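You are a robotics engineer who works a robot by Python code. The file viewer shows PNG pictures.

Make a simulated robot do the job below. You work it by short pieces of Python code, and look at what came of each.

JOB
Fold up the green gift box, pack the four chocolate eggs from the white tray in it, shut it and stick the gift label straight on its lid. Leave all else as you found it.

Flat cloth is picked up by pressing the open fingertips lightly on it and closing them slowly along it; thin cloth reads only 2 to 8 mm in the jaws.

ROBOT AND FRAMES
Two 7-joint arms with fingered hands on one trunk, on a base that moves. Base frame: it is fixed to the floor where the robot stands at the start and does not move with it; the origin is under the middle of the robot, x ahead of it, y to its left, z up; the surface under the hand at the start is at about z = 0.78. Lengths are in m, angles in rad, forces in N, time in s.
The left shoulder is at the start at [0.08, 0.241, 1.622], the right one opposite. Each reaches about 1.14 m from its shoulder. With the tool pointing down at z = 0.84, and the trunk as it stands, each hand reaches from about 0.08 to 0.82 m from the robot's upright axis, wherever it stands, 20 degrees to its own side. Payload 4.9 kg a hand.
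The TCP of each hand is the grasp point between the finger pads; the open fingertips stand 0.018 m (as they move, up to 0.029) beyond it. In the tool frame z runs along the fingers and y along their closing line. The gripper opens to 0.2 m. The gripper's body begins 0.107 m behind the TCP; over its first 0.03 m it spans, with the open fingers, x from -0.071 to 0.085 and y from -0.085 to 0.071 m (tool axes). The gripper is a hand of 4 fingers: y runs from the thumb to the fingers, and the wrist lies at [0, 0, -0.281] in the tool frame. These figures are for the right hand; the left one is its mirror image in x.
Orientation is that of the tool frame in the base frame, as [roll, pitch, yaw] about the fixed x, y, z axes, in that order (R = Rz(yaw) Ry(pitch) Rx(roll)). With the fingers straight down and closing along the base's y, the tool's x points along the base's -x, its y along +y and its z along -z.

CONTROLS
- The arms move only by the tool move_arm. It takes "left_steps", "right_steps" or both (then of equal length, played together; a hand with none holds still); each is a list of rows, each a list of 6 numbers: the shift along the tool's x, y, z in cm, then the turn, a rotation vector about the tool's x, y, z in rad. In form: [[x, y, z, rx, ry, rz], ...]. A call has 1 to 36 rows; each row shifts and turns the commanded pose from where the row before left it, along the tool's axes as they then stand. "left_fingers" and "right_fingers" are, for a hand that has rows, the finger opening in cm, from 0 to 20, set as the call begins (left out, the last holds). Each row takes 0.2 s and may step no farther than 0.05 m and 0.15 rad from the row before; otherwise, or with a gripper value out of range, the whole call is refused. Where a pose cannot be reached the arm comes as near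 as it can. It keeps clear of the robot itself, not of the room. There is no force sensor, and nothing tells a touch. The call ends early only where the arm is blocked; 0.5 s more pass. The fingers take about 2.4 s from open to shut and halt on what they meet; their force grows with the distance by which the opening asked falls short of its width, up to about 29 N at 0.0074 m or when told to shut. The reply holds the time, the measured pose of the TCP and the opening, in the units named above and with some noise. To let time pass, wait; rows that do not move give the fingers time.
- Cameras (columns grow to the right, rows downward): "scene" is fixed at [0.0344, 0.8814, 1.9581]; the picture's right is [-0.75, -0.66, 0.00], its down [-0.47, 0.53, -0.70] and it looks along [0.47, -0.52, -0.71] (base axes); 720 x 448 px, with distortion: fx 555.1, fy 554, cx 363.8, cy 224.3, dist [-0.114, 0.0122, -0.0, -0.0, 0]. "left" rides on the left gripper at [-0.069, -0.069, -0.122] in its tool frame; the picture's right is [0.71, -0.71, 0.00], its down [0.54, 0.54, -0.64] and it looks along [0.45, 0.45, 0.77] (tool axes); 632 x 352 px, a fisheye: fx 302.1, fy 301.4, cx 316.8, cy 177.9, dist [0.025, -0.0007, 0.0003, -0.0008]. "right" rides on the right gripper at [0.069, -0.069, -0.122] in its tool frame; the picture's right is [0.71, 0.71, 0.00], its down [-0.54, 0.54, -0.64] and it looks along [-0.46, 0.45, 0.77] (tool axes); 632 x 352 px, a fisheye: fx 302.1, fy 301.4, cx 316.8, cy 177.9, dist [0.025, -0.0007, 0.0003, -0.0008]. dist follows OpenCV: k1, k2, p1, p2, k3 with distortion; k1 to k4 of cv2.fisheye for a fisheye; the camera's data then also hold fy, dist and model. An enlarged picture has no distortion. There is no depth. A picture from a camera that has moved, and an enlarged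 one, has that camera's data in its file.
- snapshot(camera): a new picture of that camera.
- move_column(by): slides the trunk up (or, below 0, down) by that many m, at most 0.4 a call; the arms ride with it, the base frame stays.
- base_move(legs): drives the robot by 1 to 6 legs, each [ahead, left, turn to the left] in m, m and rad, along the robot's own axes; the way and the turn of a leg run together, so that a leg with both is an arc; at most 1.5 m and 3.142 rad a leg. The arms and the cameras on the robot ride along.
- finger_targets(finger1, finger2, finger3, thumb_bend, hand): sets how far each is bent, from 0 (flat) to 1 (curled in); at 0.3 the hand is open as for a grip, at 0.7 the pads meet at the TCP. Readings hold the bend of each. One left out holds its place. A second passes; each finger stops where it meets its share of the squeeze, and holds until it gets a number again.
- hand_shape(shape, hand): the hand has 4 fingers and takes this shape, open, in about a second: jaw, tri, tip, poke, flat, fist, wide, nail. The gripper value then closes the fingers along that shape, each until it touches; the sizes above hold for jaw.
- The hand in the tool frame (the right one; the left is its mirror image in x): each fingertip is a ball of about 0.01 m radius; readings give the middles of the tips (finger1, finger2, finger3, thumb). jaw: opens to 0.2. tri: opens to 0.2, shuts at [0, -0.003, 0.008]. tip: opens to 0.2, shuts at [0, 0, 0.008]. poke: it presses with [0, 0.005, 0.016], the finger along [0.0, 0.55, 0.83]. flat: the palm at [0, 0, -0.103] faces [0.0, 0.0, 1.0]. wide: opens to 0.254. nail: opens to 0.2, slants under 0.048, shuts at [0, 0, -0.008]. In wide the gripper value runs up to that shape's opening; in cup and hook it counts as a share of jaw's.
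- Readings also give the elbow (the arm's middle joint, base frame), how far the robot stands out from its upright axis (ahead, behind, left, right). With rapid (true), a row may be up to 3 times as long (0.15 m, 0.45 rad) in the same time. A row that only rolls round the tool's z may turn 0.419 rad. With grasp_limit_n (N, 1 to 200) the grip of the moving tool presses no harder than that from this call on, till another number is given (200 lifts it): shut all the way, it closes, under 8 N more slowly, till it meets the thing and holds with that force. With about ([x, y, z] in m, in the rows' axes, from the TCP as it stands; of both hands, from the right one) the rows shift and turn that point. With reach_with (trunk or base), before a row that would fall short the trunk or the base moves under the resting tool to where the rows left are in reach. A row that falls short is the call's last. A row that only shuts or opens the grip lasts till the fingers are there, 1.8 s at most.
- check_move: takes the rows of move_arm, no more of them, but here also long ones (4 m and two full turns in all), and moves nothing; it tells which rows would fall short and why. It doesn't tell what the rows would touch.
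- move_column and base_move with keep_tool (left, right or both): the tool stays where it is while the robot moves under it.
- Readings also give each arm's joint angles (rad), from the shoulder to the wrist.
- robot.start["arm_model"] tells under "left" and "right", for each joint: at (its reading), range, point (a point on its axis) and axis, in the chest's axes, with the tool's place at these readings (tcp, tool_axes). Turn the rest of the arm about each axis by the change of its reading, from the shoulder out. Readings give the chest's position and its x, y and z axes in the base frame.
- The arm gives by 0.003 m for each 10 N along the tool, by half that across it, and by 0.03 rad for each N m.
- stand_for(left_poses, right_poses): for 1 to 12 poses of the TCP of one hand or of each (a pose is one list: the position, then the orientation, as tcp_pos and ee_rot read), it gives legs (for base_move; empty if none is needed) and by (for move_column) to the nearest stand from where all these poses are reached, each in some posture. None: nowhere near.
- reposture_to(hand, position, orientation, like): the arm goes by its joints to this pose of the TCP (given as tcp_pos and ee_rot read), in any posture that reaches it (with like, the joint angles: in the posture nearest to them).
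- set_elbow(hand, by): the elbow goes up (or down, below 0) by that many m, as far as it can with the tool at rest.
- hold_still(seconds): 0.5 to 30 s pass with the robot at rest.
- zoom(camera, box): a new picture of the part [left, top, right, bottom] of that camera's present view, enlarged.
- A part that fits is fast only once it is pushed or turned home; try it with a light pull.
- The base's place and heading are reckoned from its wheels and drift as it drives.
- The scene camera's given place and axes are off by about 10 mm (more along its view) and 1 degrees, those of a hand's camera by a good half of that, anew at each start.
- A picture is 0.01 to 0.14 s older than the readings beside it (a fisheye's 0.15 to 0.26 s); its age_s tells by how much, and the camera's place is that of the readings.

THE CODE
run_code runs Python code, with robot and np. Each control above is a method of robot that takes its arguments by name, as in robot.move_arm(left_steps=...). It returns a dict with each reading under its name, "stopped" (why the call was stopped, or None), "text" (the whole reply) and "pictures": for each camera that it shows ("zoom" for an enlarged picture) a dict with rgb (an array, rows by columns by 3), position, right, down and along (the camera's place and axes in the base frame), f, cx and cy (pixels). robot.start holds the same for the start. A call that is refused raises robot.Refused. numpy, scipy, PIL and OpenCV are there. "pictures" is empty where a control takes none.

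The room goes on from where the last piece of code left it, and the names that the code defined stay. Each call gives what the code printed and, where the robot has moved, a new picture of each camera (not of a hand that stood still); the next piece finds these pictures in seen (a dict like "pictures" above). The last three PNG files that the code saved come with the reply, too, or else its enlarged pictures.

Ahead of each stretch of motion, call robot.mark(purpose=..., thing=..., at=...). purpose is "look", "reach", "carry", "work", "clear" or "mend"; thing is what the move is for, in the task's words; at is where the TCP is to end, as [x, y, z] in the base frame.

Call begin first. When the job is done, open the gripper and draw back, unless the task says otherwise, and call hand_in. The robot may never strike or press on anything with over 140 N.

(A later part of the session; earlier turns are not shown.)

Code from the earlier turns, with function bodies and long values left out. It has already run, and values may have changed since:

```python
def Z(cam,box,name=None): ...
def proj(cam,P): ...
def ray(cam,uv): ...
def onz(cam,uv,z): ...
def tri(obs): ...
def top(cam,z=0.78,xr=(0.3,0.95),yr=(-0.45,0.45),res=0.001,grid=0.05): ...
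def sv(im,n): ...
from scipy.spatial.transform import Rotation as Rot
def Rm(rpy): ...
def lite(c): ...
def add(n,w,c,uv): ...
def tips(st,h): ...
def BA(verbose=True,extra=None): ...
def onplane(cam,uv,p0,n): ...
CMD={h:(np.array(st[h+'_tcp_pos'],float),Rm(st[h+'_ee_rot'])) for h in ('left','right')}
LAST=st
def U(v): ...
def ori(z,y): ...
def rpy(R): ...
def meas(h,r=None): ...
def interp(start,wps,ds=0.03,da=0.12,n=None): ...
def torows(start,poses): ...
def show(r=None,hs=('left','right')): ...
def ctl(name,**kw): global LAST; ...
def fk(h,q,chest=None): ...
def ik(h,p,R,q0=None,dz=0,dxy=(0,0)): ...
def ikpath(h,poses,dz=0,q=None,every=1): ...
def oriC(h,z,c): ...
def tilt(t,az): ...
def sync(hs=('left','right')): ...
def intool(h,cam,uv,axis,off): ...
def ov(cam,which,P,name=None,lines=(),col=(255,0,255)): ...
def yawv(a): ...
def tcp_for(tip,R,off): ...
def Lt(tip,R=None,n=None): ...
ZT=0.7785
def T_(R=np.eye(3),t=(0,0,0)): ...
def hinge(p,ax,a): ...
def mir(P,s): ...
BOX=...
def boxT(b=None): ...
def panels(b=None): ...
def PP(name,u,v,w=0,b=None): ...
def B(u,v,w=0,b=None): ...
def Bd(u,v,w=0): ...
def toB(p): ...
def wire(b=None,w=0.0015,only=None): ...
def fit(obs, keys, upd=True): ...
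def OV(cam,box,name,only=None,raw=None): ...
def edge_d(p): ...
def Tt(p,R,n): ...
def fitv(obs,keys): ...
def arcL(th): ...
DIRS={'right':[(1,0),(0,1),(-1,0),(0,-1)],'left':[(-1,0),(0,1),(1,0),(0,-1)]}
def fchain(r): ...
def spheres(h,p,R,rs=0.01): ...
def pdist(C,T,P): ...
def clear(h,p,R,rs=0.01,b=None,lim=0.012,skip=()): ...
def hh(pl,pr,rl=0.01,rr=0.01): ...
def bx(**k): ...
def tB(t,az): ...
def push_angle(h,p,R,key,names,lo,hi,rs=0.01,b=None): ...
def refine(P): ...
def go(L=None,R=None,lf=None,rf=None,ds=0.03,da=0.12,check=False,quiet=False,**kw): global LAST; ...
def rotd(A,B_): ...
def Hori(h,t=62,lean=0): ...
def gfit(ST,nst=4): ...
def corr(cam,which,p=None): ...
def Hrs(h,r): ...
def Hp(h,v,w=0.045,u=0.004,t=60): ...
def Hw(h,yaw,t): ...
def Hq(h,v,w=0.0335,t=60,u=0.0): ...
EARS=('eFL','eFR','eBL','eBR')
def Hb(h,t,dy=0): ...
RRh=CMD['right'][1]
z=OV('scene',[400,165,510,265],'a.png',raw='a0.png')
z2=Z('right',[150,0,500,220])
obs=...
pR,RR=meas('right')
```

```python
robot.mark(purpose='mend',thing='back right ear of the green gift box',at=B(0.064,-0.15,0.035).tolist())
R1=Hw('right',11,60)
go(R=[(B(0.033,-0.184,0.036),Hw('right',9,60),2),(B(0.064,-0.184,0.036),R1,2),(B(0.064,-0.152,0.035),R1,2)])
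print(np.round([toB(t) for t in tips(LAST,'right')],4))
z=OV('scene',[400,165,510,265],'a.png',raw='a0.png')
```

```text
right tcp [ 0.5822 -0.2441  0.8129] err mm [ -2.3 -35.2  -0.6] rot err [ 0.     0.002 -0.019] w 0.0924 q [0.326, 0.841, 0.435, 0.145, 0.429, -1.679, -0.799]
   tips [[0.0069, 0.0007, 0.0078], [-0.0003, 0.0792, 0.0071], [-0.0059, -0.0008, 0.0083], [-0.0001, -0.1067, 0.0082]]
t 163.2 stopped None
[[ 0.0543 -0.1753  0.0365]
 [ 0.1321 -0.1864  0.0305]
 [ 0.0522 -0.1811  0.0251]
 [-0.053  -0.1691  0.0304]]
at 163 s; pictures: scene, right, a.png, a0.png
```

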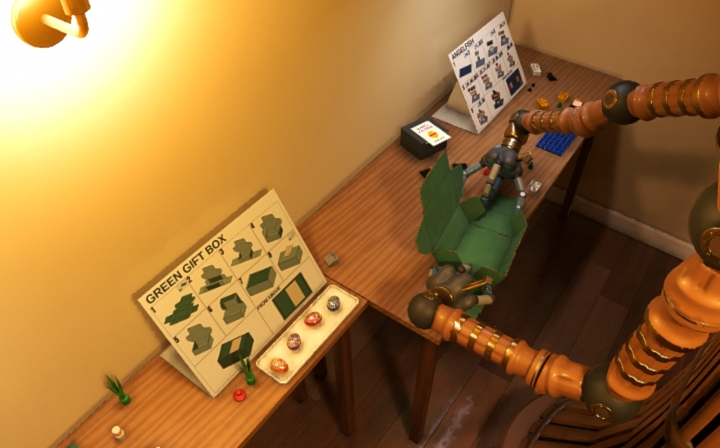

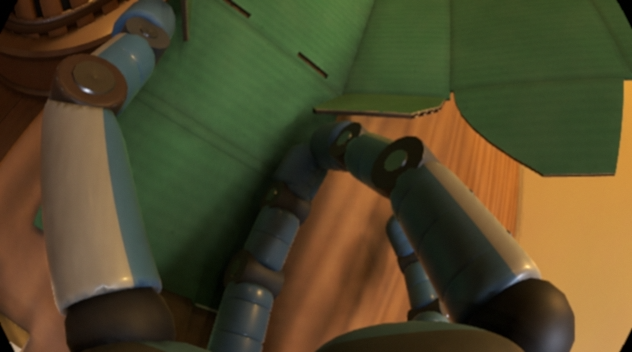

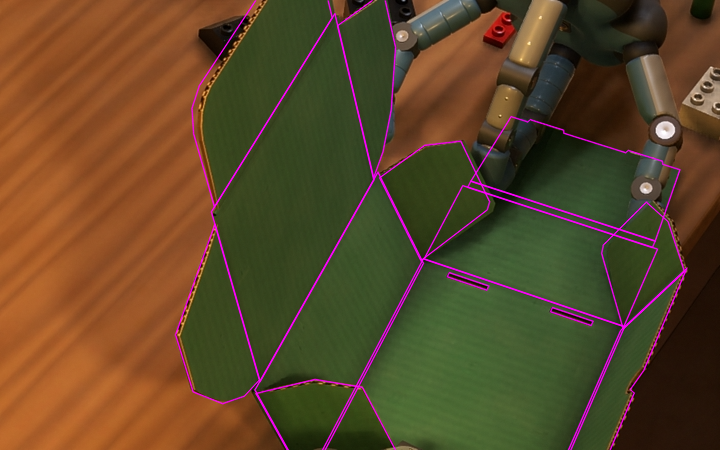

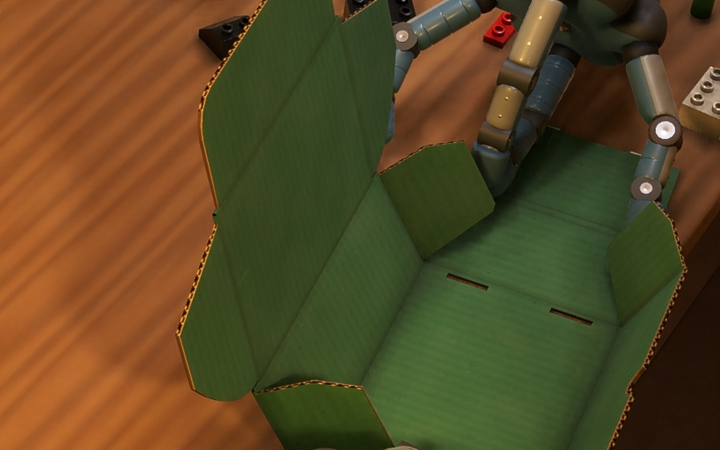

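```python
print(LAST['text'][:900])
sync(('right',))
R1=Hw('right',10,60)
for u,v in ((0.06,-0.17),(0.062,-0.155),(0.06,-0.13),(0.056,-0.09)):
    p=B(u,v,0.035); q,e1,e2,_=ik('right',p,R1); rs=[0.01,0.079,0.01,0.107]
    print(u,v,np.round(q,2),round(e1,4),[push_angle('right',p,R1,k,[k],20,178,rs) for k in ('eFR','eBR')],clear('right',p,R1,rs,skip=EARS))
go(R=[(B(0.061,-0.168,0.035),R1,1),(B(0.062,-0.15,0.035),R1,1),(B(0.056,-0.09,0.035),R1,3)],check=True)
```

```text
t: 163.2
left_tcp_pos: [0.4516, 0.0358, 0.8081]
left_ee_rot: [3.133, 1.036, 1.705]
left_grip_width: 0.0379
left_shape: fingers
left_bend: [0.7, 0.56, 0.71, 0.53]
left_fingertips: [[-0.0076, 0.0013, 0.0095], [0.0022, 0.0451, 0.006], [0.0047, 0.0008, 0.0077], [-0.0007, -0.0506, 0.0079]]
left_joint angles: [-0.143, -0.045, 0.211, 1.499, 1.054, -1.443, -0.07]
left_elbow: [0.0107, 0.249, 1.0424]
right_tcp_pos: [0.5822, -0.2441, 0.8129]
right_ee_rot: [-3.138, -1.048, 1.741]
right_grip_width: 0.0924
right_shape: fingers
right_bend: [0.71, 0.42, 0.71, 0.34]
right_fingertips: [[0.0069, 0.0007, 0.0078], [-0.0003, 0.0792, 0.0071], [-0.0059, -0.0008, 0.0083], [-0.0001, -0.1067, 0.0082]]
right_joint angles: [0.326, 0.841, 0.435, 0.145, 0.429, -1.679, -0.799]
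right_elbow: [0.3229, -0.3737, 1.2208]
right hand out of reach, approached as far as the arm can: row 4 (row 4: the arm is stretched; short by 0
0.06 -0.17 [ 0.29  0.82  0.45  0.19  0.44 -1.68 -0.78] 0.0006 [(np.float64(45.0), 'eFR', 'f4.2'), (np.float64(39.0), 'eBR', 'f1.2')] {'sR': (6, 'f3.1'), 'aR': (5, 'f3.1'), 'bR': (-1, 'f3.0'), 'table': (2, 'f3.0')}
0.062 -0.155 [ 0.3   0.87  0.44  0.05  0.44 -1.61 -0.8 ] 0.0004 [(np.float64(59.0), 'eFR', 'f4.2'), (np.float64(50.0), 'eBR', 'f1.1')] {'sR': (4, 'f3.1'), 'aR': (3, 'f3.1'), 'bR': (-1, 'f3.0'), 'table': (2, 'f3.0')}
0.06 -0.13 [ 0.27  0.86  0.45  0.05  0.45 -1.61 -0.79] 0.0044 [(np.float64(97.0), 'eFR', 'f4.2'), (np.float64(91.0), 'eBR', 'f1.2')] {'sR': (1, 'f3.1'), 'aR': (-1, 'f3.0'), 'bR': (-1, 'f3.0'), 'table': (2, 'f3.0')}
0.056 -0.09 [ 0.22  0.84  0.47  0.05  0.46 -1.61 -0.78] 0.0105 [(np.float64(155.0), 'eFR', 'f4.2'), (np.float64(158.0), 'eBR', 'f3.2')] {'base': (6, 'f3.1'), 'back': (8, 'f3.2'), 'wR': (11, 'f2.0'), 'sR': (-1, 'f3.0'), 'aR': (11, 'f3.0'), 'table': (2, 'f3.0')}
5 rows; every row is in reach
right fingertips at the last pose, as now bent (base frame): [[0.558, -0.139, 0.817], [0.636, -0.129, 0.811], [0.558, -0.146, 0.806], [0.453, -0.161, 0.811]]
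at 163 s; pictures: scene
```

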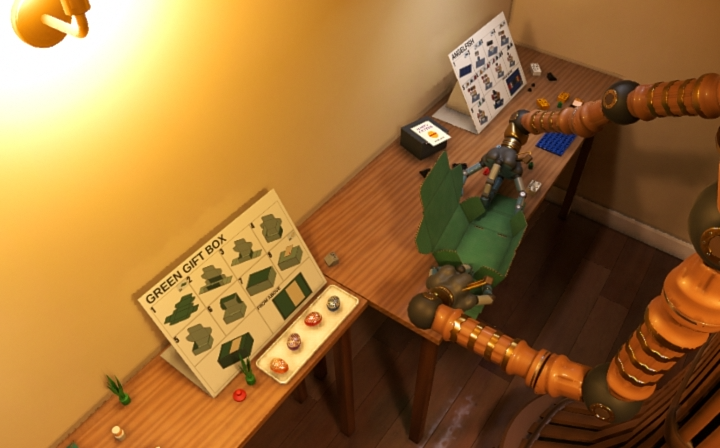

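```python
robot.mark(purpose='work',thing='ears of the green gift box',at=B(0.054,-0.088,0.035).tolist())
R1=Hw('right',9,60); pL,RL=CMD['left']; pL=pL+[0,0,0.004]
RL1=Hw('left',11,55)
r=go(R=[(B(0.059,-0.168,0.035),R1,1),(B(0.060,-0.15,0.035),R1,1),(B(0.054,-0.090,0.035),R1,4)],
   L=[(pL,RL,2),(B(0.0,0.086,0.031),RL1,4)])
print(np.round([toB(t) for t in tips(LAST,'right')],4))
z=OV('scene',[380,165,520,315],'a.png',raw='a0.png')
```

```text
left tcp [0.4606 0.0034 0.8091] err mm [-0.8 -1.2 -0.4] rot err [ 0.003 -0.007 -0.004] w 0.0364 q [-0.19, -0.059, 0.154, 1.562, 0.965, -1.34, 0.07]
   tips [[-0.0076, 0.0013, 0.0095], [0.0026, 0.0436, 0.0065], [0.0047, 0.0008, 0.0077], [-0.0003, -0.0494, 0.0085]]
right tcp [ 0.558  -0.1511  0.8156] err mm [-0.9  0.4  2.1] rot err [-0.007  0.001  0.003] w 0.0914 q [-0.024, 0.492, 0.525, 0.848, 0.63, -1.862, -0.536]
   tips [[0.0055, 0.0012, 0.0085], [-0.0003, 0.0792, 0.0071], [-0.0062, 0.0008, 0.0077], [0.0006, -0.1059, 0.0083]]
t 164.9 stopped None
[[ 0.0555 -0.0794  0.0375]
 [ 0.1326 -0.0913  0.0331]
 [ 0.0544 -0.0859  0.0279]
 [-0.0514 -0.0713  0.0337]]
at 165 s; pictures: scene, right, left, a.png, a0.png
```

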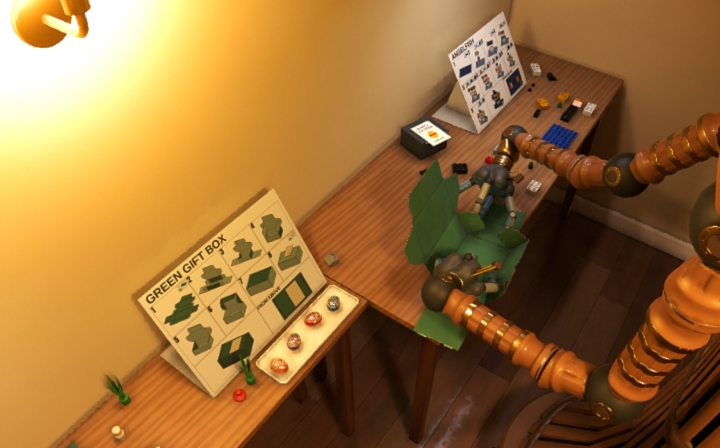

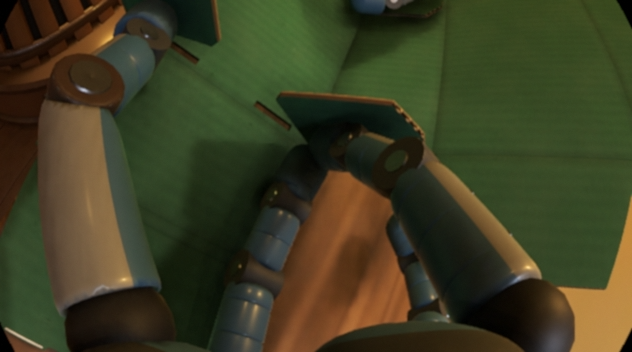

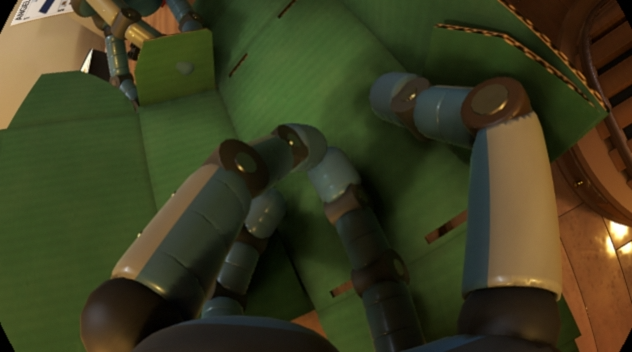

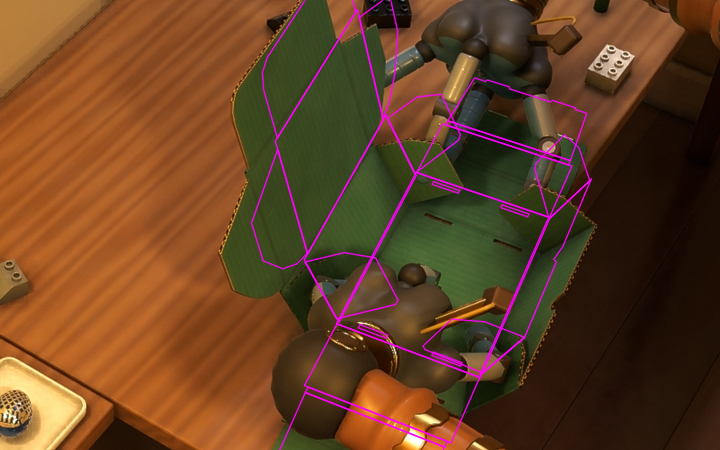

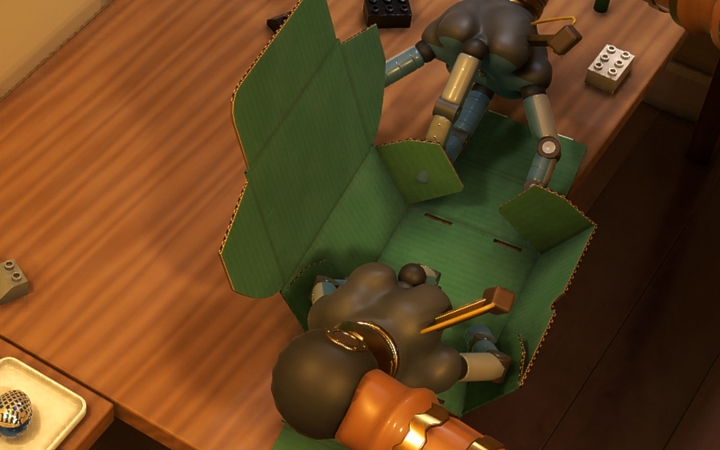

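```python
z2=Z('right',[100,0,500,250]); z3=Z('left',[100,0,632,352])
obs=[('scene',z,(438,218.5),'base',(0.035,-0.102,0.003)),('scene',z,(507,244.5),'base',(-0.035,-0.102,0.003)),
('scene',z,(375,146),'back',(0.143,-0.1052)),('scene',z,(280,292),'back',(0.143,0.1052)),('scene',z,(595,226),'front',(-0.1425,-0.1052)),('scene',z,(521,386),'front',(-0.1425,0.1052)),
('scene',z,(441,146),'eBR',(0.126,-0.167)),('scene',z,(464,190),'eBR',(0.073,-0.165)),('scene',z,(534,185),'eFR',(-0.126,-0.167)),('scene',z,(501,208),'eFR',(-0.073,-0.165)),('scene',z,(519,335),'eFL',(-0.126,0.167))]
fit(obs,['x','y','yaw','front','back','eBR','eFR','eFL']); BOX['eBL']=165
ov(z,'scene',[],'a.png',wire()); ov(z2,'right',[],'c.png',wire()); ov(z3,'left',[],'d.png',wire())
for h in ('left','right'): print(toB(meas(h)[0]),np.round([toB(t) for t in tips(LAST,h)],4))
```

```text
{'x': 0.468, 'y': -0.0351, 'yaw': 12.8094, 'front': 58.4827, 'back': 55.739, 'eBR': 78.7499, 'eFR': 83.903, 'eFL': 166.34} res mm [ 0.2 -0.4  0.6 -0.4  0.4 -0.1  2.8  0.8 -0.3 -1.3 -2.6  0.9 -0.8 -0.5 -2.7 -0.7  2.6  0.1 -0.   1.7 -0.   0.1]
[0.00131039 0.03916975 0.0306    ] [[ 0.0022  0.027   0.0314]
 [ 0.0448  0.0338  0.0251]
 [ 0.002   0.0355  0.0223]
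 [-0.0483  0.0338  0.0256]]
[ 0.06203238 -0.13307963  0.0371    ] [[ 0.0639 -0.1231  0.0375]
 [ 0.1414 -0.1321  0.0331]
 [ 0.063  -0.1296  0.0279]
 [-0.0432 -0.1189  0.0337]]
at 165 s; pictures: a.png, c.png, d.png
```

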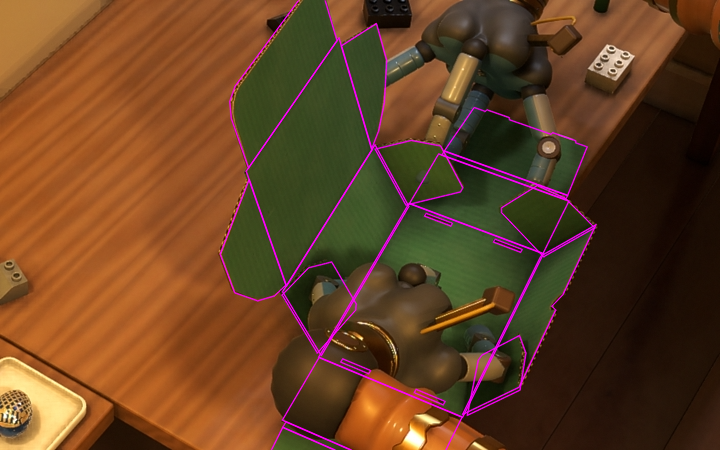

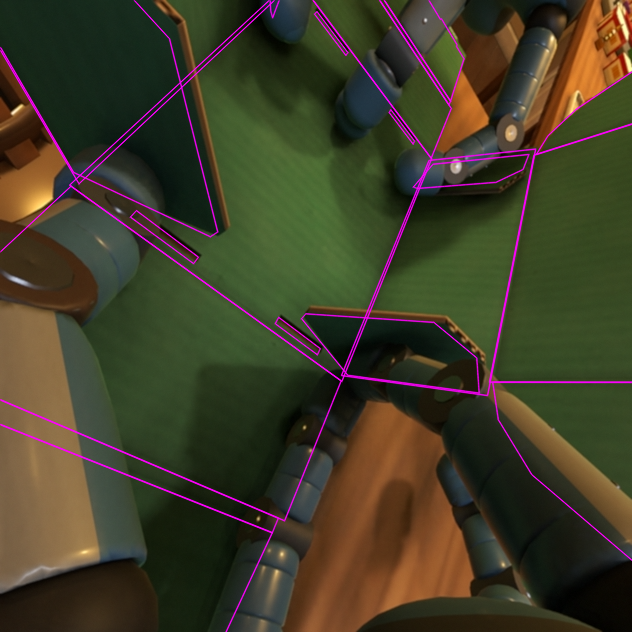

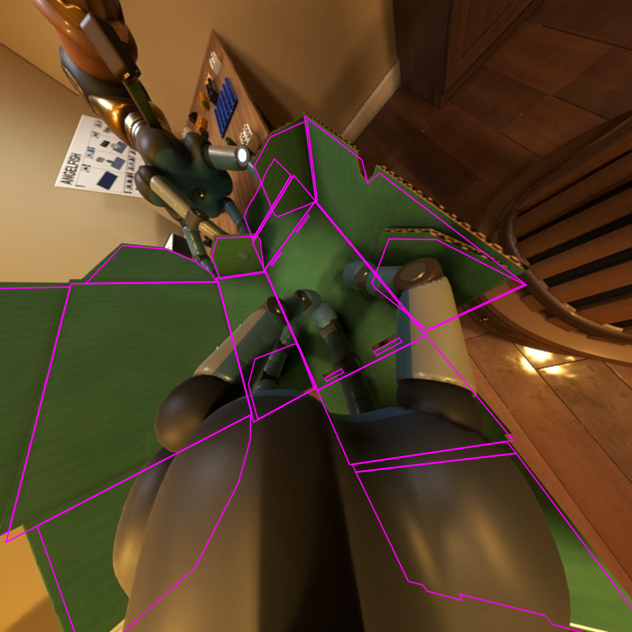

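```python
robot.mark(purpose='work',thing='right ears of the green gift box',at=B(0.054,-0.088,0.035).tolist())
RL2=Hw('left',12,42); pl=B(0.001,0.046,0.0175); pr0,Rr0=CMD['right']; pr=B(0.054,-0.086,0.035); R1=Hw('right',10,60)
for nm,(h,p,R,rs) in dict(L=('left',pl,RL2,[0.01,0.044,0.01,0.049]),R=('right',pr,R1,[0.01,0.079,0.01,0.106])).items(): print(nm,clear(h,p,R,rs,skip=EARS))
print(hh((pl,RL2),(pr,R1),[0.01,0.044,0.01,0.049],[0.01,0.079,0.01,0.106]))
Rz=Rot.from_euler('z',-9,degrees=True).as_matrix(); c=B(0,0.03,0)
def sw(p): return c+Rz@(p-c)
up=np.array([0,0,0.004])
Lw=[(B(0.001,0.044,0.026),Hw('left',12,46),2),(pl,RL2,1),(pl,RL2,1),(pl,RL2,3),(pl+up,RL2,1),(sw(pl)+up,Rz@RL2,3),(sw(pl),Rz@RL2,1)]
Rw=[(pr0,Rr0,3),(B(0.056,-0.133,0.035),R1,1),(pr,R1,3),(pr,R1,1),(sw(pr),Rz@R1,3),(sw(pr),Rz@R1,1)]
go(L=Lw,R=Rw,check=True)
r=go(L=Lw,R=Rw)
z=Z('scene',[380,165,520,315],'a0.png')
```

```text
L {'base': (-10, 'f3.2'), 'front': (9, 'f4.1'), 'back': (12, 'f2.1'), 'sL': (3, 'f3.1'), 'table': (-7, 'f3.2')}
R {'base': (5, 'f3.1'), 'back': (9, 'f3.1'), 'wR': (4, 'f2.0'), 'sR': (-1, 'f3.0'), 'table': (2, 'f3.0')}
(95, 'f4.2', 'f4.2')
12 rows; every row is in reach
left fingertips at the last pose, as now bent (base frame): [[0.461, -0.001, 0.793], [0.504, 0.01, 0.789], [0.461, 0.009, 0.786], [0.41, 0.002, 0.789]]
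right fingertips at the last pose, as now bent (base frame): [[0.522, -0.107, 0.816], [0.6, -0.108, 0.811], [0.522, -0.113, 0.806], [0.419, -0.109, 0.809]]
left tcp [0.4603 0.0115 0.802 ] err mm [-1.   1.3  6. ] rot err [-0.     0.005  0.002] w 0.0372 q [-0.215, 0.017, 0.129, 1.576, 0.726, -1.497, 0.119]
   tips [[-0.0075, -0.0003, 0.0085], [0.0004, 0.0445, 0.006], [0.0046, 0.0003, 0.0084], [0.0005, -0.0512, 0.0097]]
right tcp [ 0.5206 -0.1176  0.8149] err mm [-2.3  0.4  1.4] rot err [-0.004  0.002  0.003] w 0.0997 q [-0.211, 0.279, 0.595, 1.164, 0.817, -1.785, -0.337]
   tips [[0.0055, 0.0012, 0.0085], [-0.0003, 0.0792, 0.0071], [-0.0063, -0.0013, 0.0082], [-0.0002, -0.1134, 0.0048]]
t 168.1 stopped None
at 168 s; pictures: scene, right, left, a0.png
```

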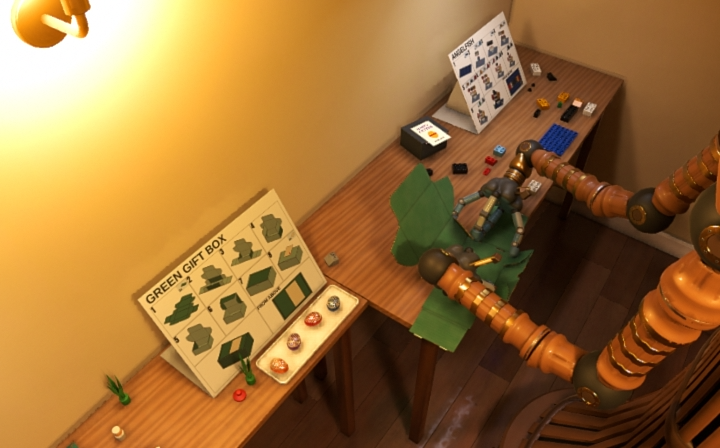

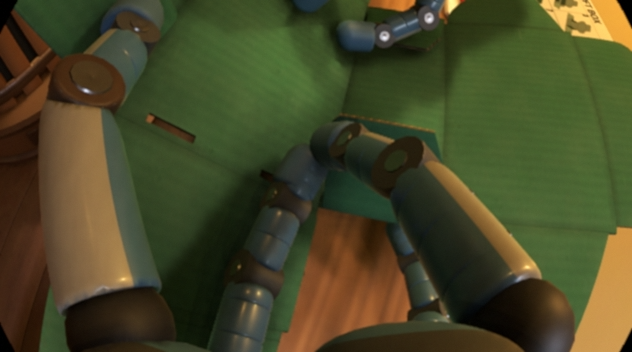

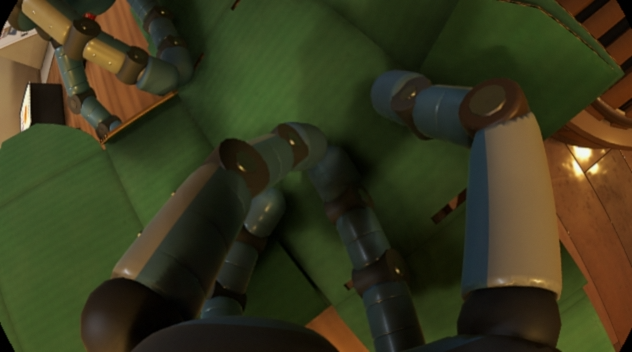

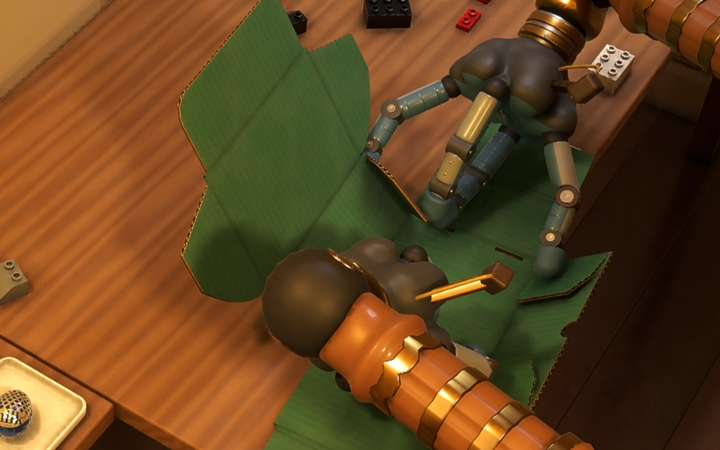

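```python
z2=Z('right',[0,0,632,352]); z3=Z('left',[0,0,632,352]); z4=Z('scene',[430,200,540,300],'b.png')
obs=[('scene',z,(509,253),'base',(-0.035,-0.102,0.003)),('scene',z,(612,253),'front',(-0.1425,-0.1052)),
('scene',z,(522,302),'eFR',(-0.073,-0.165)),('scene',z,(567,294),'eFR',(-0.126,-0.167)),('scene',z,(364,157),'back',(0.143,-0.1052)),('scene',z,(424,222),'eBR',(0.073,-0.165)),
('scene',z,(302,52),'lid',(0.275,-0.0975)),('scene',z,(206,178),'lid',(0.275,0.0975)),('scene',z,(276,425),'sL',(0.0675,0.187)),('scene',z,(593,149),'bR',(-0.060,-0.269)),
('right',seen['right'],(171,127),'base',(-0.035,-0.102,0.003)),('right',seen['right'],(288,331),'sR',(0.0675,-0.187))]
BOX.update(yaw=4,front=35,back=40,eFR=140,eBR=100)
fit(obs,['x','y','yaw','front','back','eBR','eFR','lid'])
ov(z,'scene',[],'a.png',wire()); ov(seen['right'],'right',[],'c.png',wire())
for h in ('left','right'): print(toB(meas(h)[0]),np.round([toB(t) for t in tips(LAST,h)],4))
```

```text
{'x': 0.463, 'y': -0.0273, 'yaw': 11.5482, 'front': 41.7932, 'back': 40.9542, 'eBR': 129.5012, 'eFR': 171.214, 'lid': 17.1324} res mm [ 0.7 -0.3 -0.2 -1.4 -0.1 -1.2  3.  -0.4 -1.3 -1.2  0.   0.   1.  -2.9 -1.4  1.   1.2  0.1 -0.5  6.9  0.9  0.8  1.9 -0.4]
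[0.00515978 0.03859096 0.0235    ] [[ 0.0032  0.0275  0.0222]
 [ 0.0486  0.0284  0.0186]
 [ 0.0051  0.0364  0.0142]
 [-0.0464  0.04    0.0162]]
[ 0.0383942  -0.09996724  0.0364    ] [[ 0.0414 -0.0902  0.0369]
 [ 0.1174 -0.1084  0.0324]
 [ 0.0378 -0.0959  0.0268]
 [-0.0724 -0.0755  0.034 ]]
at 168 s; pictures: b.png, a.png, c.png
```

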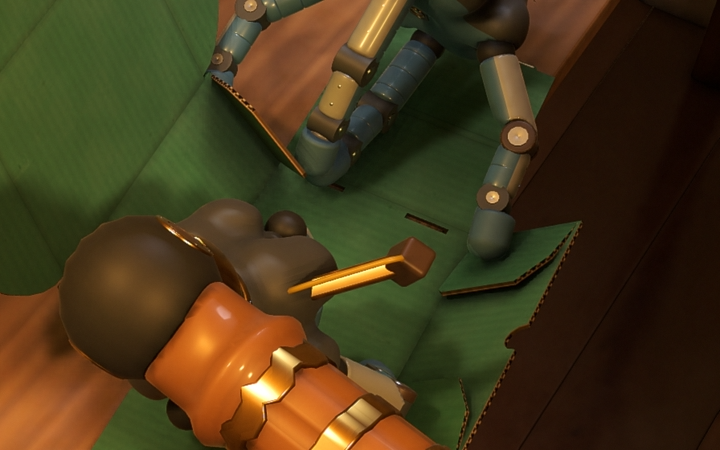

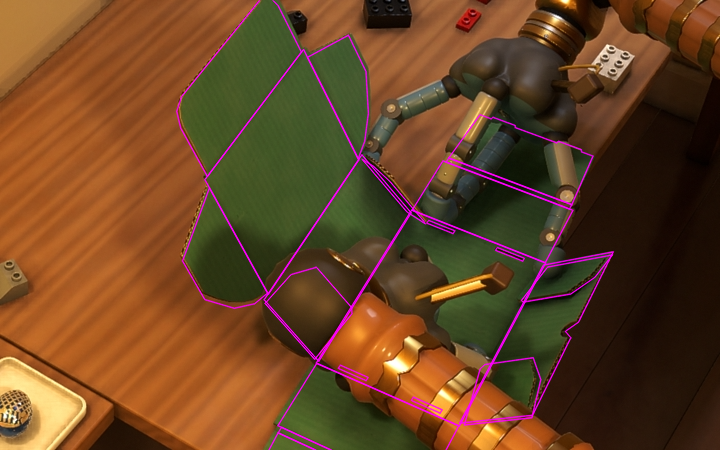

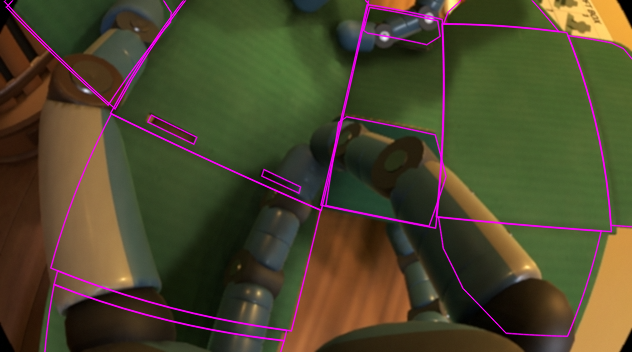

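```python
pl,RL=CMD['left']; pr,Rr=CMD['right']
Rz=Rot.from_euler('z',-7,degrees=True).as_matrix(); c=B(0.005,0.036,0)
def sw(p): return c+Rz@(p-c)
def atw(p,w): return np.array([p[0],p[1],ZT+w])
pr1=atw(pr-Bd(0,0.006)+Bd(0.004,0),0.0255); pr2=sw(pr1); pl1=atw(pl,0.0232)
robot.mark(purpose='work',thing='green gift box: turn the blank so its side flaps overhang the table edge',at=pr2.tolist())
r=go(R=[(pr1,Rr,2),(pr1,Rr,1),(pr2,Rr,3)],L=[(pl,RL,1),(pl1,RL,1),(pl1,RL,4)])
z=Z('scene',[380,165,520,315],'a0.png')
```

```text
left tcp [0.4592 0.011  0.8024] err mm [-2.1  0.8  0.7] rot err [ 0.005 -0.001 -0.004] w 0.0402 q [-0.216, 0.012, 0.127, 1.585, 0.721, -1.496, 0.119]
   tips [[-0.0075, -0.0003, 0.0085], [0.0007, 0.0449, 0.0061], [0.0046, 0.0003, 0.0084], [0.0005, -0.0543, 0.009]]
right tcp [ 0.5126 -0.1301  0.808 ] err mm [1.1 0.2 4. ] rot err [-0.011  0.     0.003] w 0.1039 q [-0.19, 0.267, 0.593, 1.164, 0.808, -1.796, -0.361]
   tips [[0.0077, 0.0018, 0.0096], [-0.0003, 0.0792, 0.0071], [-0.0045, 0.0003, 0.0077], [-0.0002, -0.1174, 0.0037]]
t 170.0 stopped None
at 170 s; pictures: scene, right, a0.png
```

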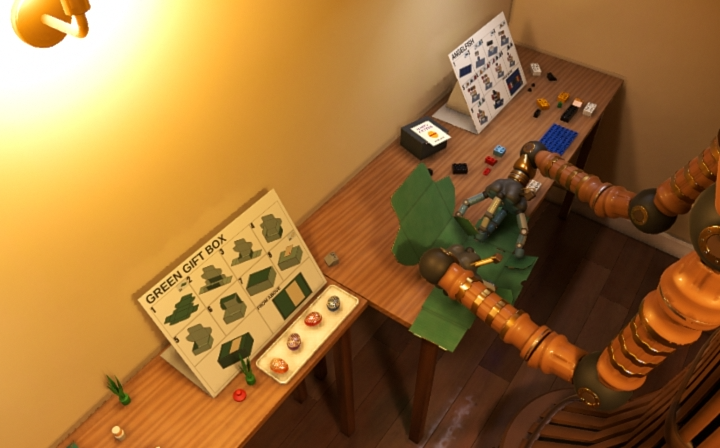

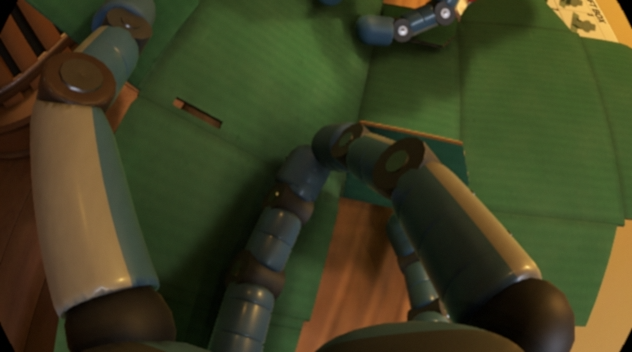

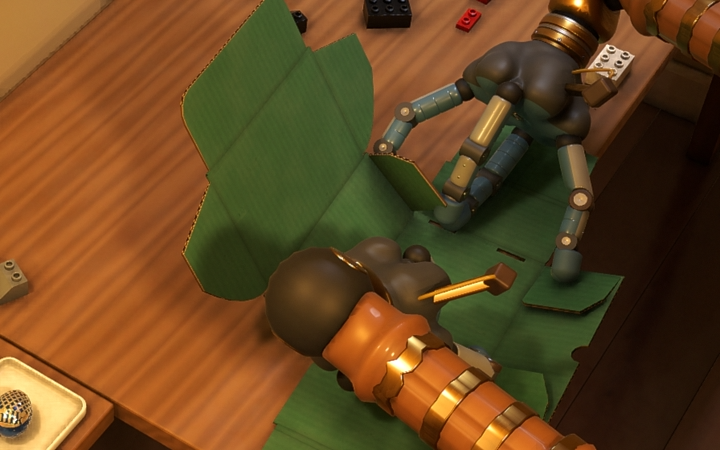

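```python
obs=[('scene',z,(511,255),'base',(-0.035,-0.102,0.003)),('scene',z,(623,277),'front',(-0.1425,-0.1052)),
('scene',z,(523,303),'eFR',(-0.073,-0.165)),('scene',z,(580,313),'eFR',(-0.126,-0.167)),('scene',z,(370,154),'back',(0.143,-0.1052)),('scene',z,(444,205),'eBR',(0.073,-0.165)),
('scene',z,(306,51),'lid',(0.275,-0.0975)),('scene',z,(208,178),'lid',(0.275,0.0975)),('scene',z,(275,425),'sL',(0.0675,0.187)),('scene',z,(598,156),'bR',(-0.060,-0.269)),
('right',seen['right'],(198,112),'base',(-0.035,-0.102,0.003)),('right',seen['right'],(306,322),'sR',(0.0675,-0.187))]
fit(obs,['x','y','yaw','front','back','eBR','eFR','lid'])
ov(z,'scene',[],'a.png',wire()); ov(seen['right'],'right',[],'c.png',wire())
for h in ('left','right'): print(toB(meas(h)[0]),np.round([toB(t) for t in tips(LAST,h)],4))
print(edge_d(B(0,0)),[round(edge_d(B(-0.06,v)),4) for v in (-0.26,-0.18,0.18,0.26)])
```

```text
{'x': 0.4619, 'y': -0.0269, 'yaw': 10.6158, 'front': 21.6099, 'back': 42.3752, 'eBR': 105.8449, 'eFR': 170.1331, 'lid': 15.3532} res mm [ 0.9 -0.4  0.4 -0.4  3.   0.2  1.3 -0.8 -2.8  1.4  1.3  1.1  1.3 -3.1 -1.9 -1.2  0.4 -1.1 -0.9  2.6  0.6  0.   2.6 -1.2]
[0.00434522 0.03772886 0.0239    ] [[ 0.0025  0.0266  0.0225]
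 [ 0.0483  0.0281  0.0189]
 [ 0.0044  0.0356  0.0146]
 [-0.0502  0.0396  0.0168]]
[ 0.03083739 -0.11079364  0.0295    ] [[ 0.0346 -0.0991  0.0312]
 [ 0.1099 -0.1179  0.0256]
 [ 0.0318 -0.1066  0.0217]
 [-0.0845 -0.0885  0.0275]]
0.03183135351348698 [np.float64(-0.0057), np.float64(-0.0126), np.float64(-0.0433), np.float64(-0.0502)]
at 170 s; pictures: a.png, c.png
```

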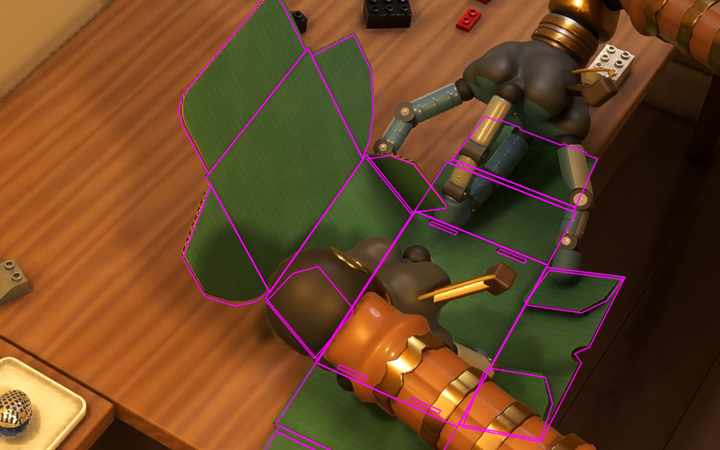

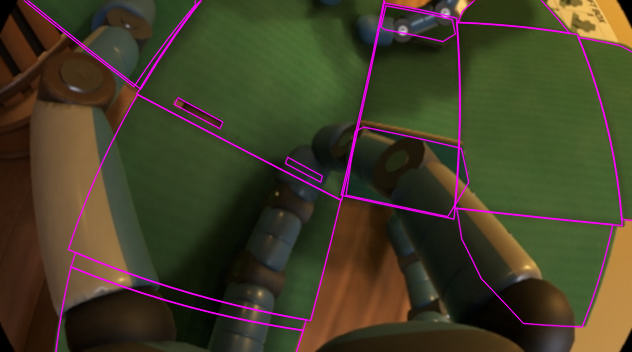

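```python
print(DIRS)
def tipl(h,j,r): 
    a,z=fchain(r)[3]; return np.array([DIRS[h][j][0]*a,DIRS[h][j][1]*a,z])
def at_tip(h,j,r,P,R): return (np.array(P)-R@tipl(h,j,r),R)
def path_check(h,wps,rs,b=None,start=None,skip=(),lim=0.006,other=None,ors=0.01):
    P=interp(start or CMD[h],wps); q=None
    for k,(p,R) in enumerate(P):
        q,e1,e2,el=ik(h,p,R,q); r_=rs(k) if callable(rs) else rs; bb=b(k) if callable(b) else b
        o=''
        if other is not None:
            o=hh((p,R),other,r_,ors) if h=='left' else hh(other,(p,R),ors,r_)
        print(k,np.round(toB(p),3),np.round(q,2),'E%.3f'%e1 if e1>0.002 else '',clear(h,p,R,r_,bb,lim,skip),o)
    return P
bR=bx(front=48,back=55,eFR=80,eBR=68,eFL=80,eBL=80)
yw=BOX['yaw']
RP=Hw('right',yw,33)
Rw=[(B(0.031,-0.128,0.042),Hw('right',3,60),1),(B(0.03,-0.2,0.058),Hw('right',4,56),3),(B(0.005,-0.17,0.115),Hw('right',7,46),3),(B(0,-0.08,0.11),Hw('right',yw,35),4),(B(0,-0.063,0.06),RP,2),(B(0,-0.063,0.022),RP,3)]
path_check('right',Rw,lambda k:[0.01,max(0.01,0.079-0.008*k),0.01,max(0.01,0.11-0.008*k)],bR,other=CMD['left'],ors=[0.01,0.045,0.01,0.05])
RT=Hw('left',yw+45,60)
pre=at_tip('left',2,0.05,B(-0.088,0.272,-0.016),RT)
Lw=[(B(0.003,0.085,0.07),Hw('left',yw,45),2),(B(-0.015,0.17,0.115),Hw('left',yw+12,50),3),(B(-0.07,0.25,0.08),Hw('left',yw+35,57),4),(pre[0],RT,3),at_tip('left',2,0.05,B(-0.032,0.25,-0.016),RT)]
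path_check('left',Lw,0.05,bR,other=(B(0,-0.063,0.028),RP))
```

```text
{'right': [(1, 0), (0, 1), (-1, 0), (0, -1)], 'left': [(-1, 0), (0, 1), (1, 0), (0, -1)]}
0 [ 0.031 -0.128  0.042] [-0.13  0.32  0.59  1.12  0.77 -1.86 -0.4 ]  {'front': (5, 'f4.2'), 'eBR': (-10, 'f3.2'), 'eFR': (-11, 'f4.2')} (121, 'f1.2', 'f1.2')
1 [ 0.031 -0.152  0.047] [-0.09  0.34  0.58  1.11  0.73 -1.89 -0.42]  {'eBR': (-2, 'f1.2')} (145, 'f1.1', 'f1.2')
2 [ 0.03  -0.176  0.053] [-0.05  0.36  0.57  1.11  0.69 -1.92 -0.44]  {} (169, 'f1.1', 'f1.2')
3 [ 0.03  -0.2    0.058] [-0.    0.39  0.56  1.1   0.64 -1.95 -0.46]  {} (193, 'f1.1', 'f1.2')
4 [ 0.022 -0.19   0.077] [-0.06  0.34  0.55  1.25  0.66 -1.98 -0.39]  {} (183, 'f1.1', 'f1.2')
5 [ 0.013 -0.18   0.096] [ 0.01  0.28  0.39  1.38  0.71 -1.99 -0.29]  {} (174, 'f1.1', 'f1.2')
6 [ 0.005 -0.17   0.115] [ 0.15  0.24  0.16  1.49  0.76 -1.99 -0.19]  {} (165, 'f1.0', 'f1.2')
7 [ 0.004 -0.148  0.114] [ 0.12  0.21  0.13  1.54  0.73 -1.97 -0.16]  {} (142, 'f1.0', 'f1.2')
8 [ 0.003 -0.125  0.113] [ 0.08  0.19  0.1   1.59  0.7  -1.95 -0.12]  {} (120, 'f1.0', 'f1.2')
9 [ 0.001 -0.103  0.111] [ 0.04  0.17  0.07  1.63  0.67 -1.93 -0.08]  {} (97, 'f1.0', 'f1.2')
10 [-0.   -0.08  0.11] [ 0.01  0.16  0.04  1.66  0.63 -1.91 -0.04]  {} (75, 'f1.0', 'f1.2')
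11 [ 0.    -0.072  0.085] [-0.    0.15  0.03  1.63  0.6  -1.85 -0.06]  {} (64, 'f1.1', 'f1.2')
12 [-0.    -0.063  0.06 ] [-0.02  0.14  0.01  1.58  0.58 -1.8  -0.07]  {} (54, 'f1.1', 'f1.2')
13 [-0.    -0.063  0.047] [-0.02  0.14  0.01  1.55  0.58 -1.77 -0.09]  {} (53, 'f1.0', 'f1.1')
14 [-0.    -0.063  0.035] [-0.02  0.14  0.01  1.52  0.57 -1.75 -0.11]  {'eFR': (5, 'f4.0')} (52, 'f1.2', 'f1.2')
15 [-0.    -0.063  0.022] [-0.02  0.14  0.01  1.49  0.57 -1.72 -0.12]  {'base': (-5, 'f3.2'), 'eFR': (-1, 'f4.0'), 'table': (-2, 'f3.2')} (51, 'f1.2', 'f1.2')
0 [0.005 0.061 0.047] [-0.19 -0.02  0.15  1.66  0.75 -1.51  0.16]  {'base': (-8, 'f3.2'), 'eBL': (2, 'f2.0'), 'eFL': (-3, 'f4.0'), 'sL': (0, 'f3.2'), 'table': (-5, 'f3.2')} (43, 'f1.2', 'f1.1')
1 [0.003 0.085 0.07 ] [-0.16 -0.07  0.18  1.75  0.78 -1.53  0.2 ]  {'eBL': (-2, 'f2.1'), 'eFL': (-3, 'f4.1')} (67, 'f1.2', 'f1.0')
2 [-0.003  0.113  0.085] [-0.13 -0.12  0.21  1.83  0.82 -1.53  0.22]  {'eBL': (-9, 'f2.2'), 'eFL': (-7, 'f4.1')} (98, 'f1.2', 'f1.0')
3 [-0.009  0.142  0.1  ] [-0.1  -0.17  0.24  1.89  0.86 -1.53  0.24]  {'eFL': (4, 'f4.2')} (130, 'f1.2', 'f1.0')
4 [-0.015  0.17   0.115] [-0.06 -0.22  0.27  1.96  0.91 -1.53  0.26]  {} (163, 'f1.2', 'f1.0')
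5 [-0.029  0.19   0.106] [-0.02 -0.31  0.26  1.98  0.95 -1.43  0.26]  {} (183, 'f1.2', 'f1.0')
6 [-0.043  0.21   0.097] [ 0.02 -0.39  0.26  2.    0.99 -1.33  0.25]  {} (204, 'f1.2', 'f1.0')
7 [-0.056  0.23   0.089] [ 0.07 -0.46  0.25  2.01  1.04 -1.24  0.23]  {} (227, 'f1.2', 'f1.0')
8 [-0.07  0.25  0.08] [ 0.12 -0.53  0.25  2.01  1.09 -1.15  0.19]  {} (250, 'f1.2', 'f1.0')
9 [-0.072  0.253  0.064] [ 0.15 -0.55  0.22  1.97  1.12 -1.08  0.16]  {} (254, 'f1.2', 'f1.0')
10 [-0.074  0.256  0.048] [ 0.17 -0.57  0.2   1.93  1.16 -1.    0.12]  {} (259, 'f1.2', 'f1.0')
11 [-0.075  0.259  0.031] [ 0.2  -0.58  0.18  1.89  1.2  -0.93  0.07]  {} (265, 'f1.2', 'f1.0')
12 [-0.057  0.252  0.031] [ 0.2  -0.54  0.16  1.87  1.17 -0.92  0.1 ]  {} (253, 'f4.2', 'f1.1')
13 [-0.038  0.245  0.031] [ 0.2  -0.51  0.14  1.86  1.14 -0.92  0.13]  {'bL': (1, 'f3.1')} (241, 'f4.2', 'f1.1')
14 [-0.019  0.237  0.031] [ 0.19 -0.47  0.13  1.84  1.12 -0.91  0.16]  {'bL': (-2, 'f3.1')} (229, 'f4.2', 'f1.1')
at 170 s; pictures: none, as the robot has not moved
```

```python
Rw=[(B(0.033,-0.128,0.042),Hw('right',3,58),1),(B(0.03,-0.19,0.058),Hw('right',5,50),3),(B(0.008,-0.165,0.11),Hw('right',8,38),3),(B(0,-0.08,0.108),Hw('right',yw,30),4),(B(0,-0.063,0.06),RP,2),(B(0,-0.063,0.035),RP,2)]
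go(R=Rw,check=True)
robot.mark(purpose='reach',thing='floor panel of the green gift box',at=B(0,-0.063,0.022).tolist())
r=go(R=Rw+[(B(0,-0.063,0.022),RP,1)],rf=0)
Lw=[(B(0.004,0.06,0.04),Hw('left',yw,45),1),(B(0.0,0.155,0.058),Hw('left',yw+4,50),4),(B(-0.065,0.245,0.075),Hw('left',yw+35,57),5),(pre[0]+[0,0,0.02],RT,2)]
go(L=Lw,check=True)
z=Z('scene',[360,165,520,345],'a0.png')
```

```text
15 rows; every row is in reach
right fingertips at the last pose, as now bent (base frame): [[0.472, -0.077, 0.811], [0.549, -0.069, 0.808], [0.472, -0.088, 0.805], [0.357, -0.107, 0.811]]
right tcp [ 0.4721 -0.0886  0.8035] err mm [-1.4  0.2  3. ] rot err [-0.003  0.002  0.001] w 0.0202 q [-0.253, 0.129, 0.279, 1.518, 0.532, -1.747, -0.143]
   tips [[0.0089, 0.0003, 0.0098], [-0.0008, 0.0221, 0.0094], [-0.007, -0.0018, 0.0093], [0.0001, -0.0291, 0.0079]]
t 173.7 stopped None
12 rows; every row is in reach
left fingertips at the last pose, as now bent (base frame): [[0.349, 0.209, 0.831], [0.368, 0.249, 0.825], [0.343, 0.213, 0.821], [0.315, 0.165, 0.824]]
at 174 s; pictures: scene, right, a0.png
```

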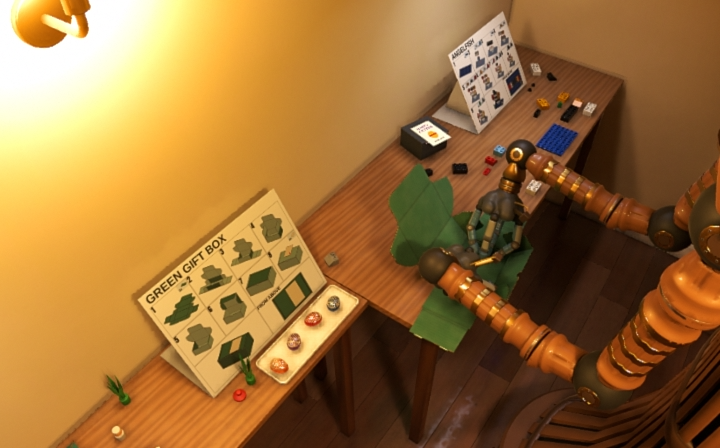

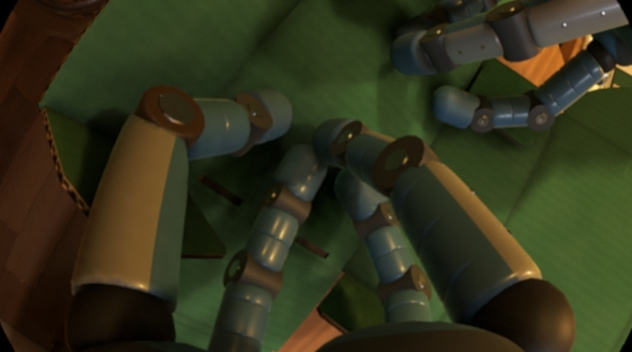

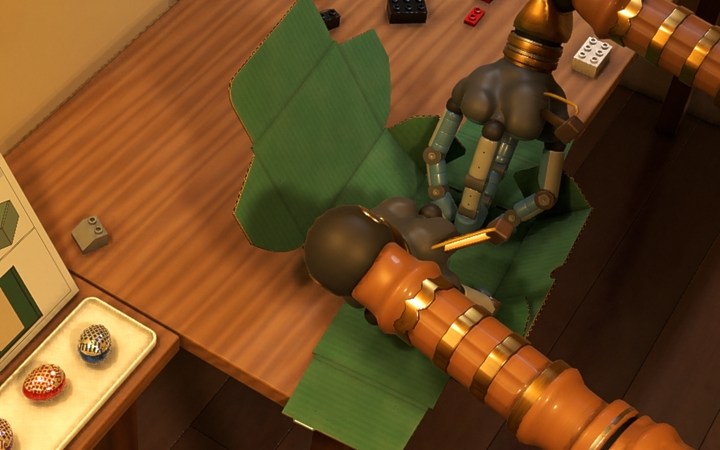

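```python
Lw=[(B(0.004,0.06,0.045),Hw('left',yw,45),1),(B(0.0,0.155,0.07),Hw('left',yw+4,50),4),(B(-0.065,0.245,0.078),Hw('left',yw+35,57),5),(pre[0]+[0,0,0.015],RT,2)]
robot.mark(purpose='reach',thing='left side flap of the green gift box',at=at_tip('left',2,0.05,B(-0.032,0.25,-0.016),RT)[0].tolist())
r=go(L=Lw,R=[(B(0,-0.063,0.0195),RP,1)],lf=8)
z=Z('scene',[360,165,520,345],'a0.png')
```

```text
left tcp [0.3393 0.2124 0.8262] err mm [-0.7 -1.7  1.3] rot err [ 0.001 -0.003 -0.008] w 0.0806 q [0.161, -0.6, 0.194, 1.936, 1.196, -0.922, 0.106]
   tips [[-0.0504, 0.0002, 0.0086], [-0.0007, 0.0502, 0.0078], [0.0491, -0.0008, 0.0077], [-0.0003, -0.0498, 0.0092]]
right tcp [ 0.4724 -0.0886  0.8034] err mm [-1.1  0.2  5.4] rot err [-0.     0.     0.002] w 0.0 q [-0.251, 0.131, 0.279, 1.513, 0.534, -1.744, -0.147]
   tips [[0.0076, -0.0013, 0.0092], [0.0015, 0.0108, 0.0105], [-0.0043, 0.0014, 0.0079], [-0.0006, -0.0113, 0.0088]]
t 177.3 stopped None
at 177 s; pictures: scene, right, left, a0.png
```

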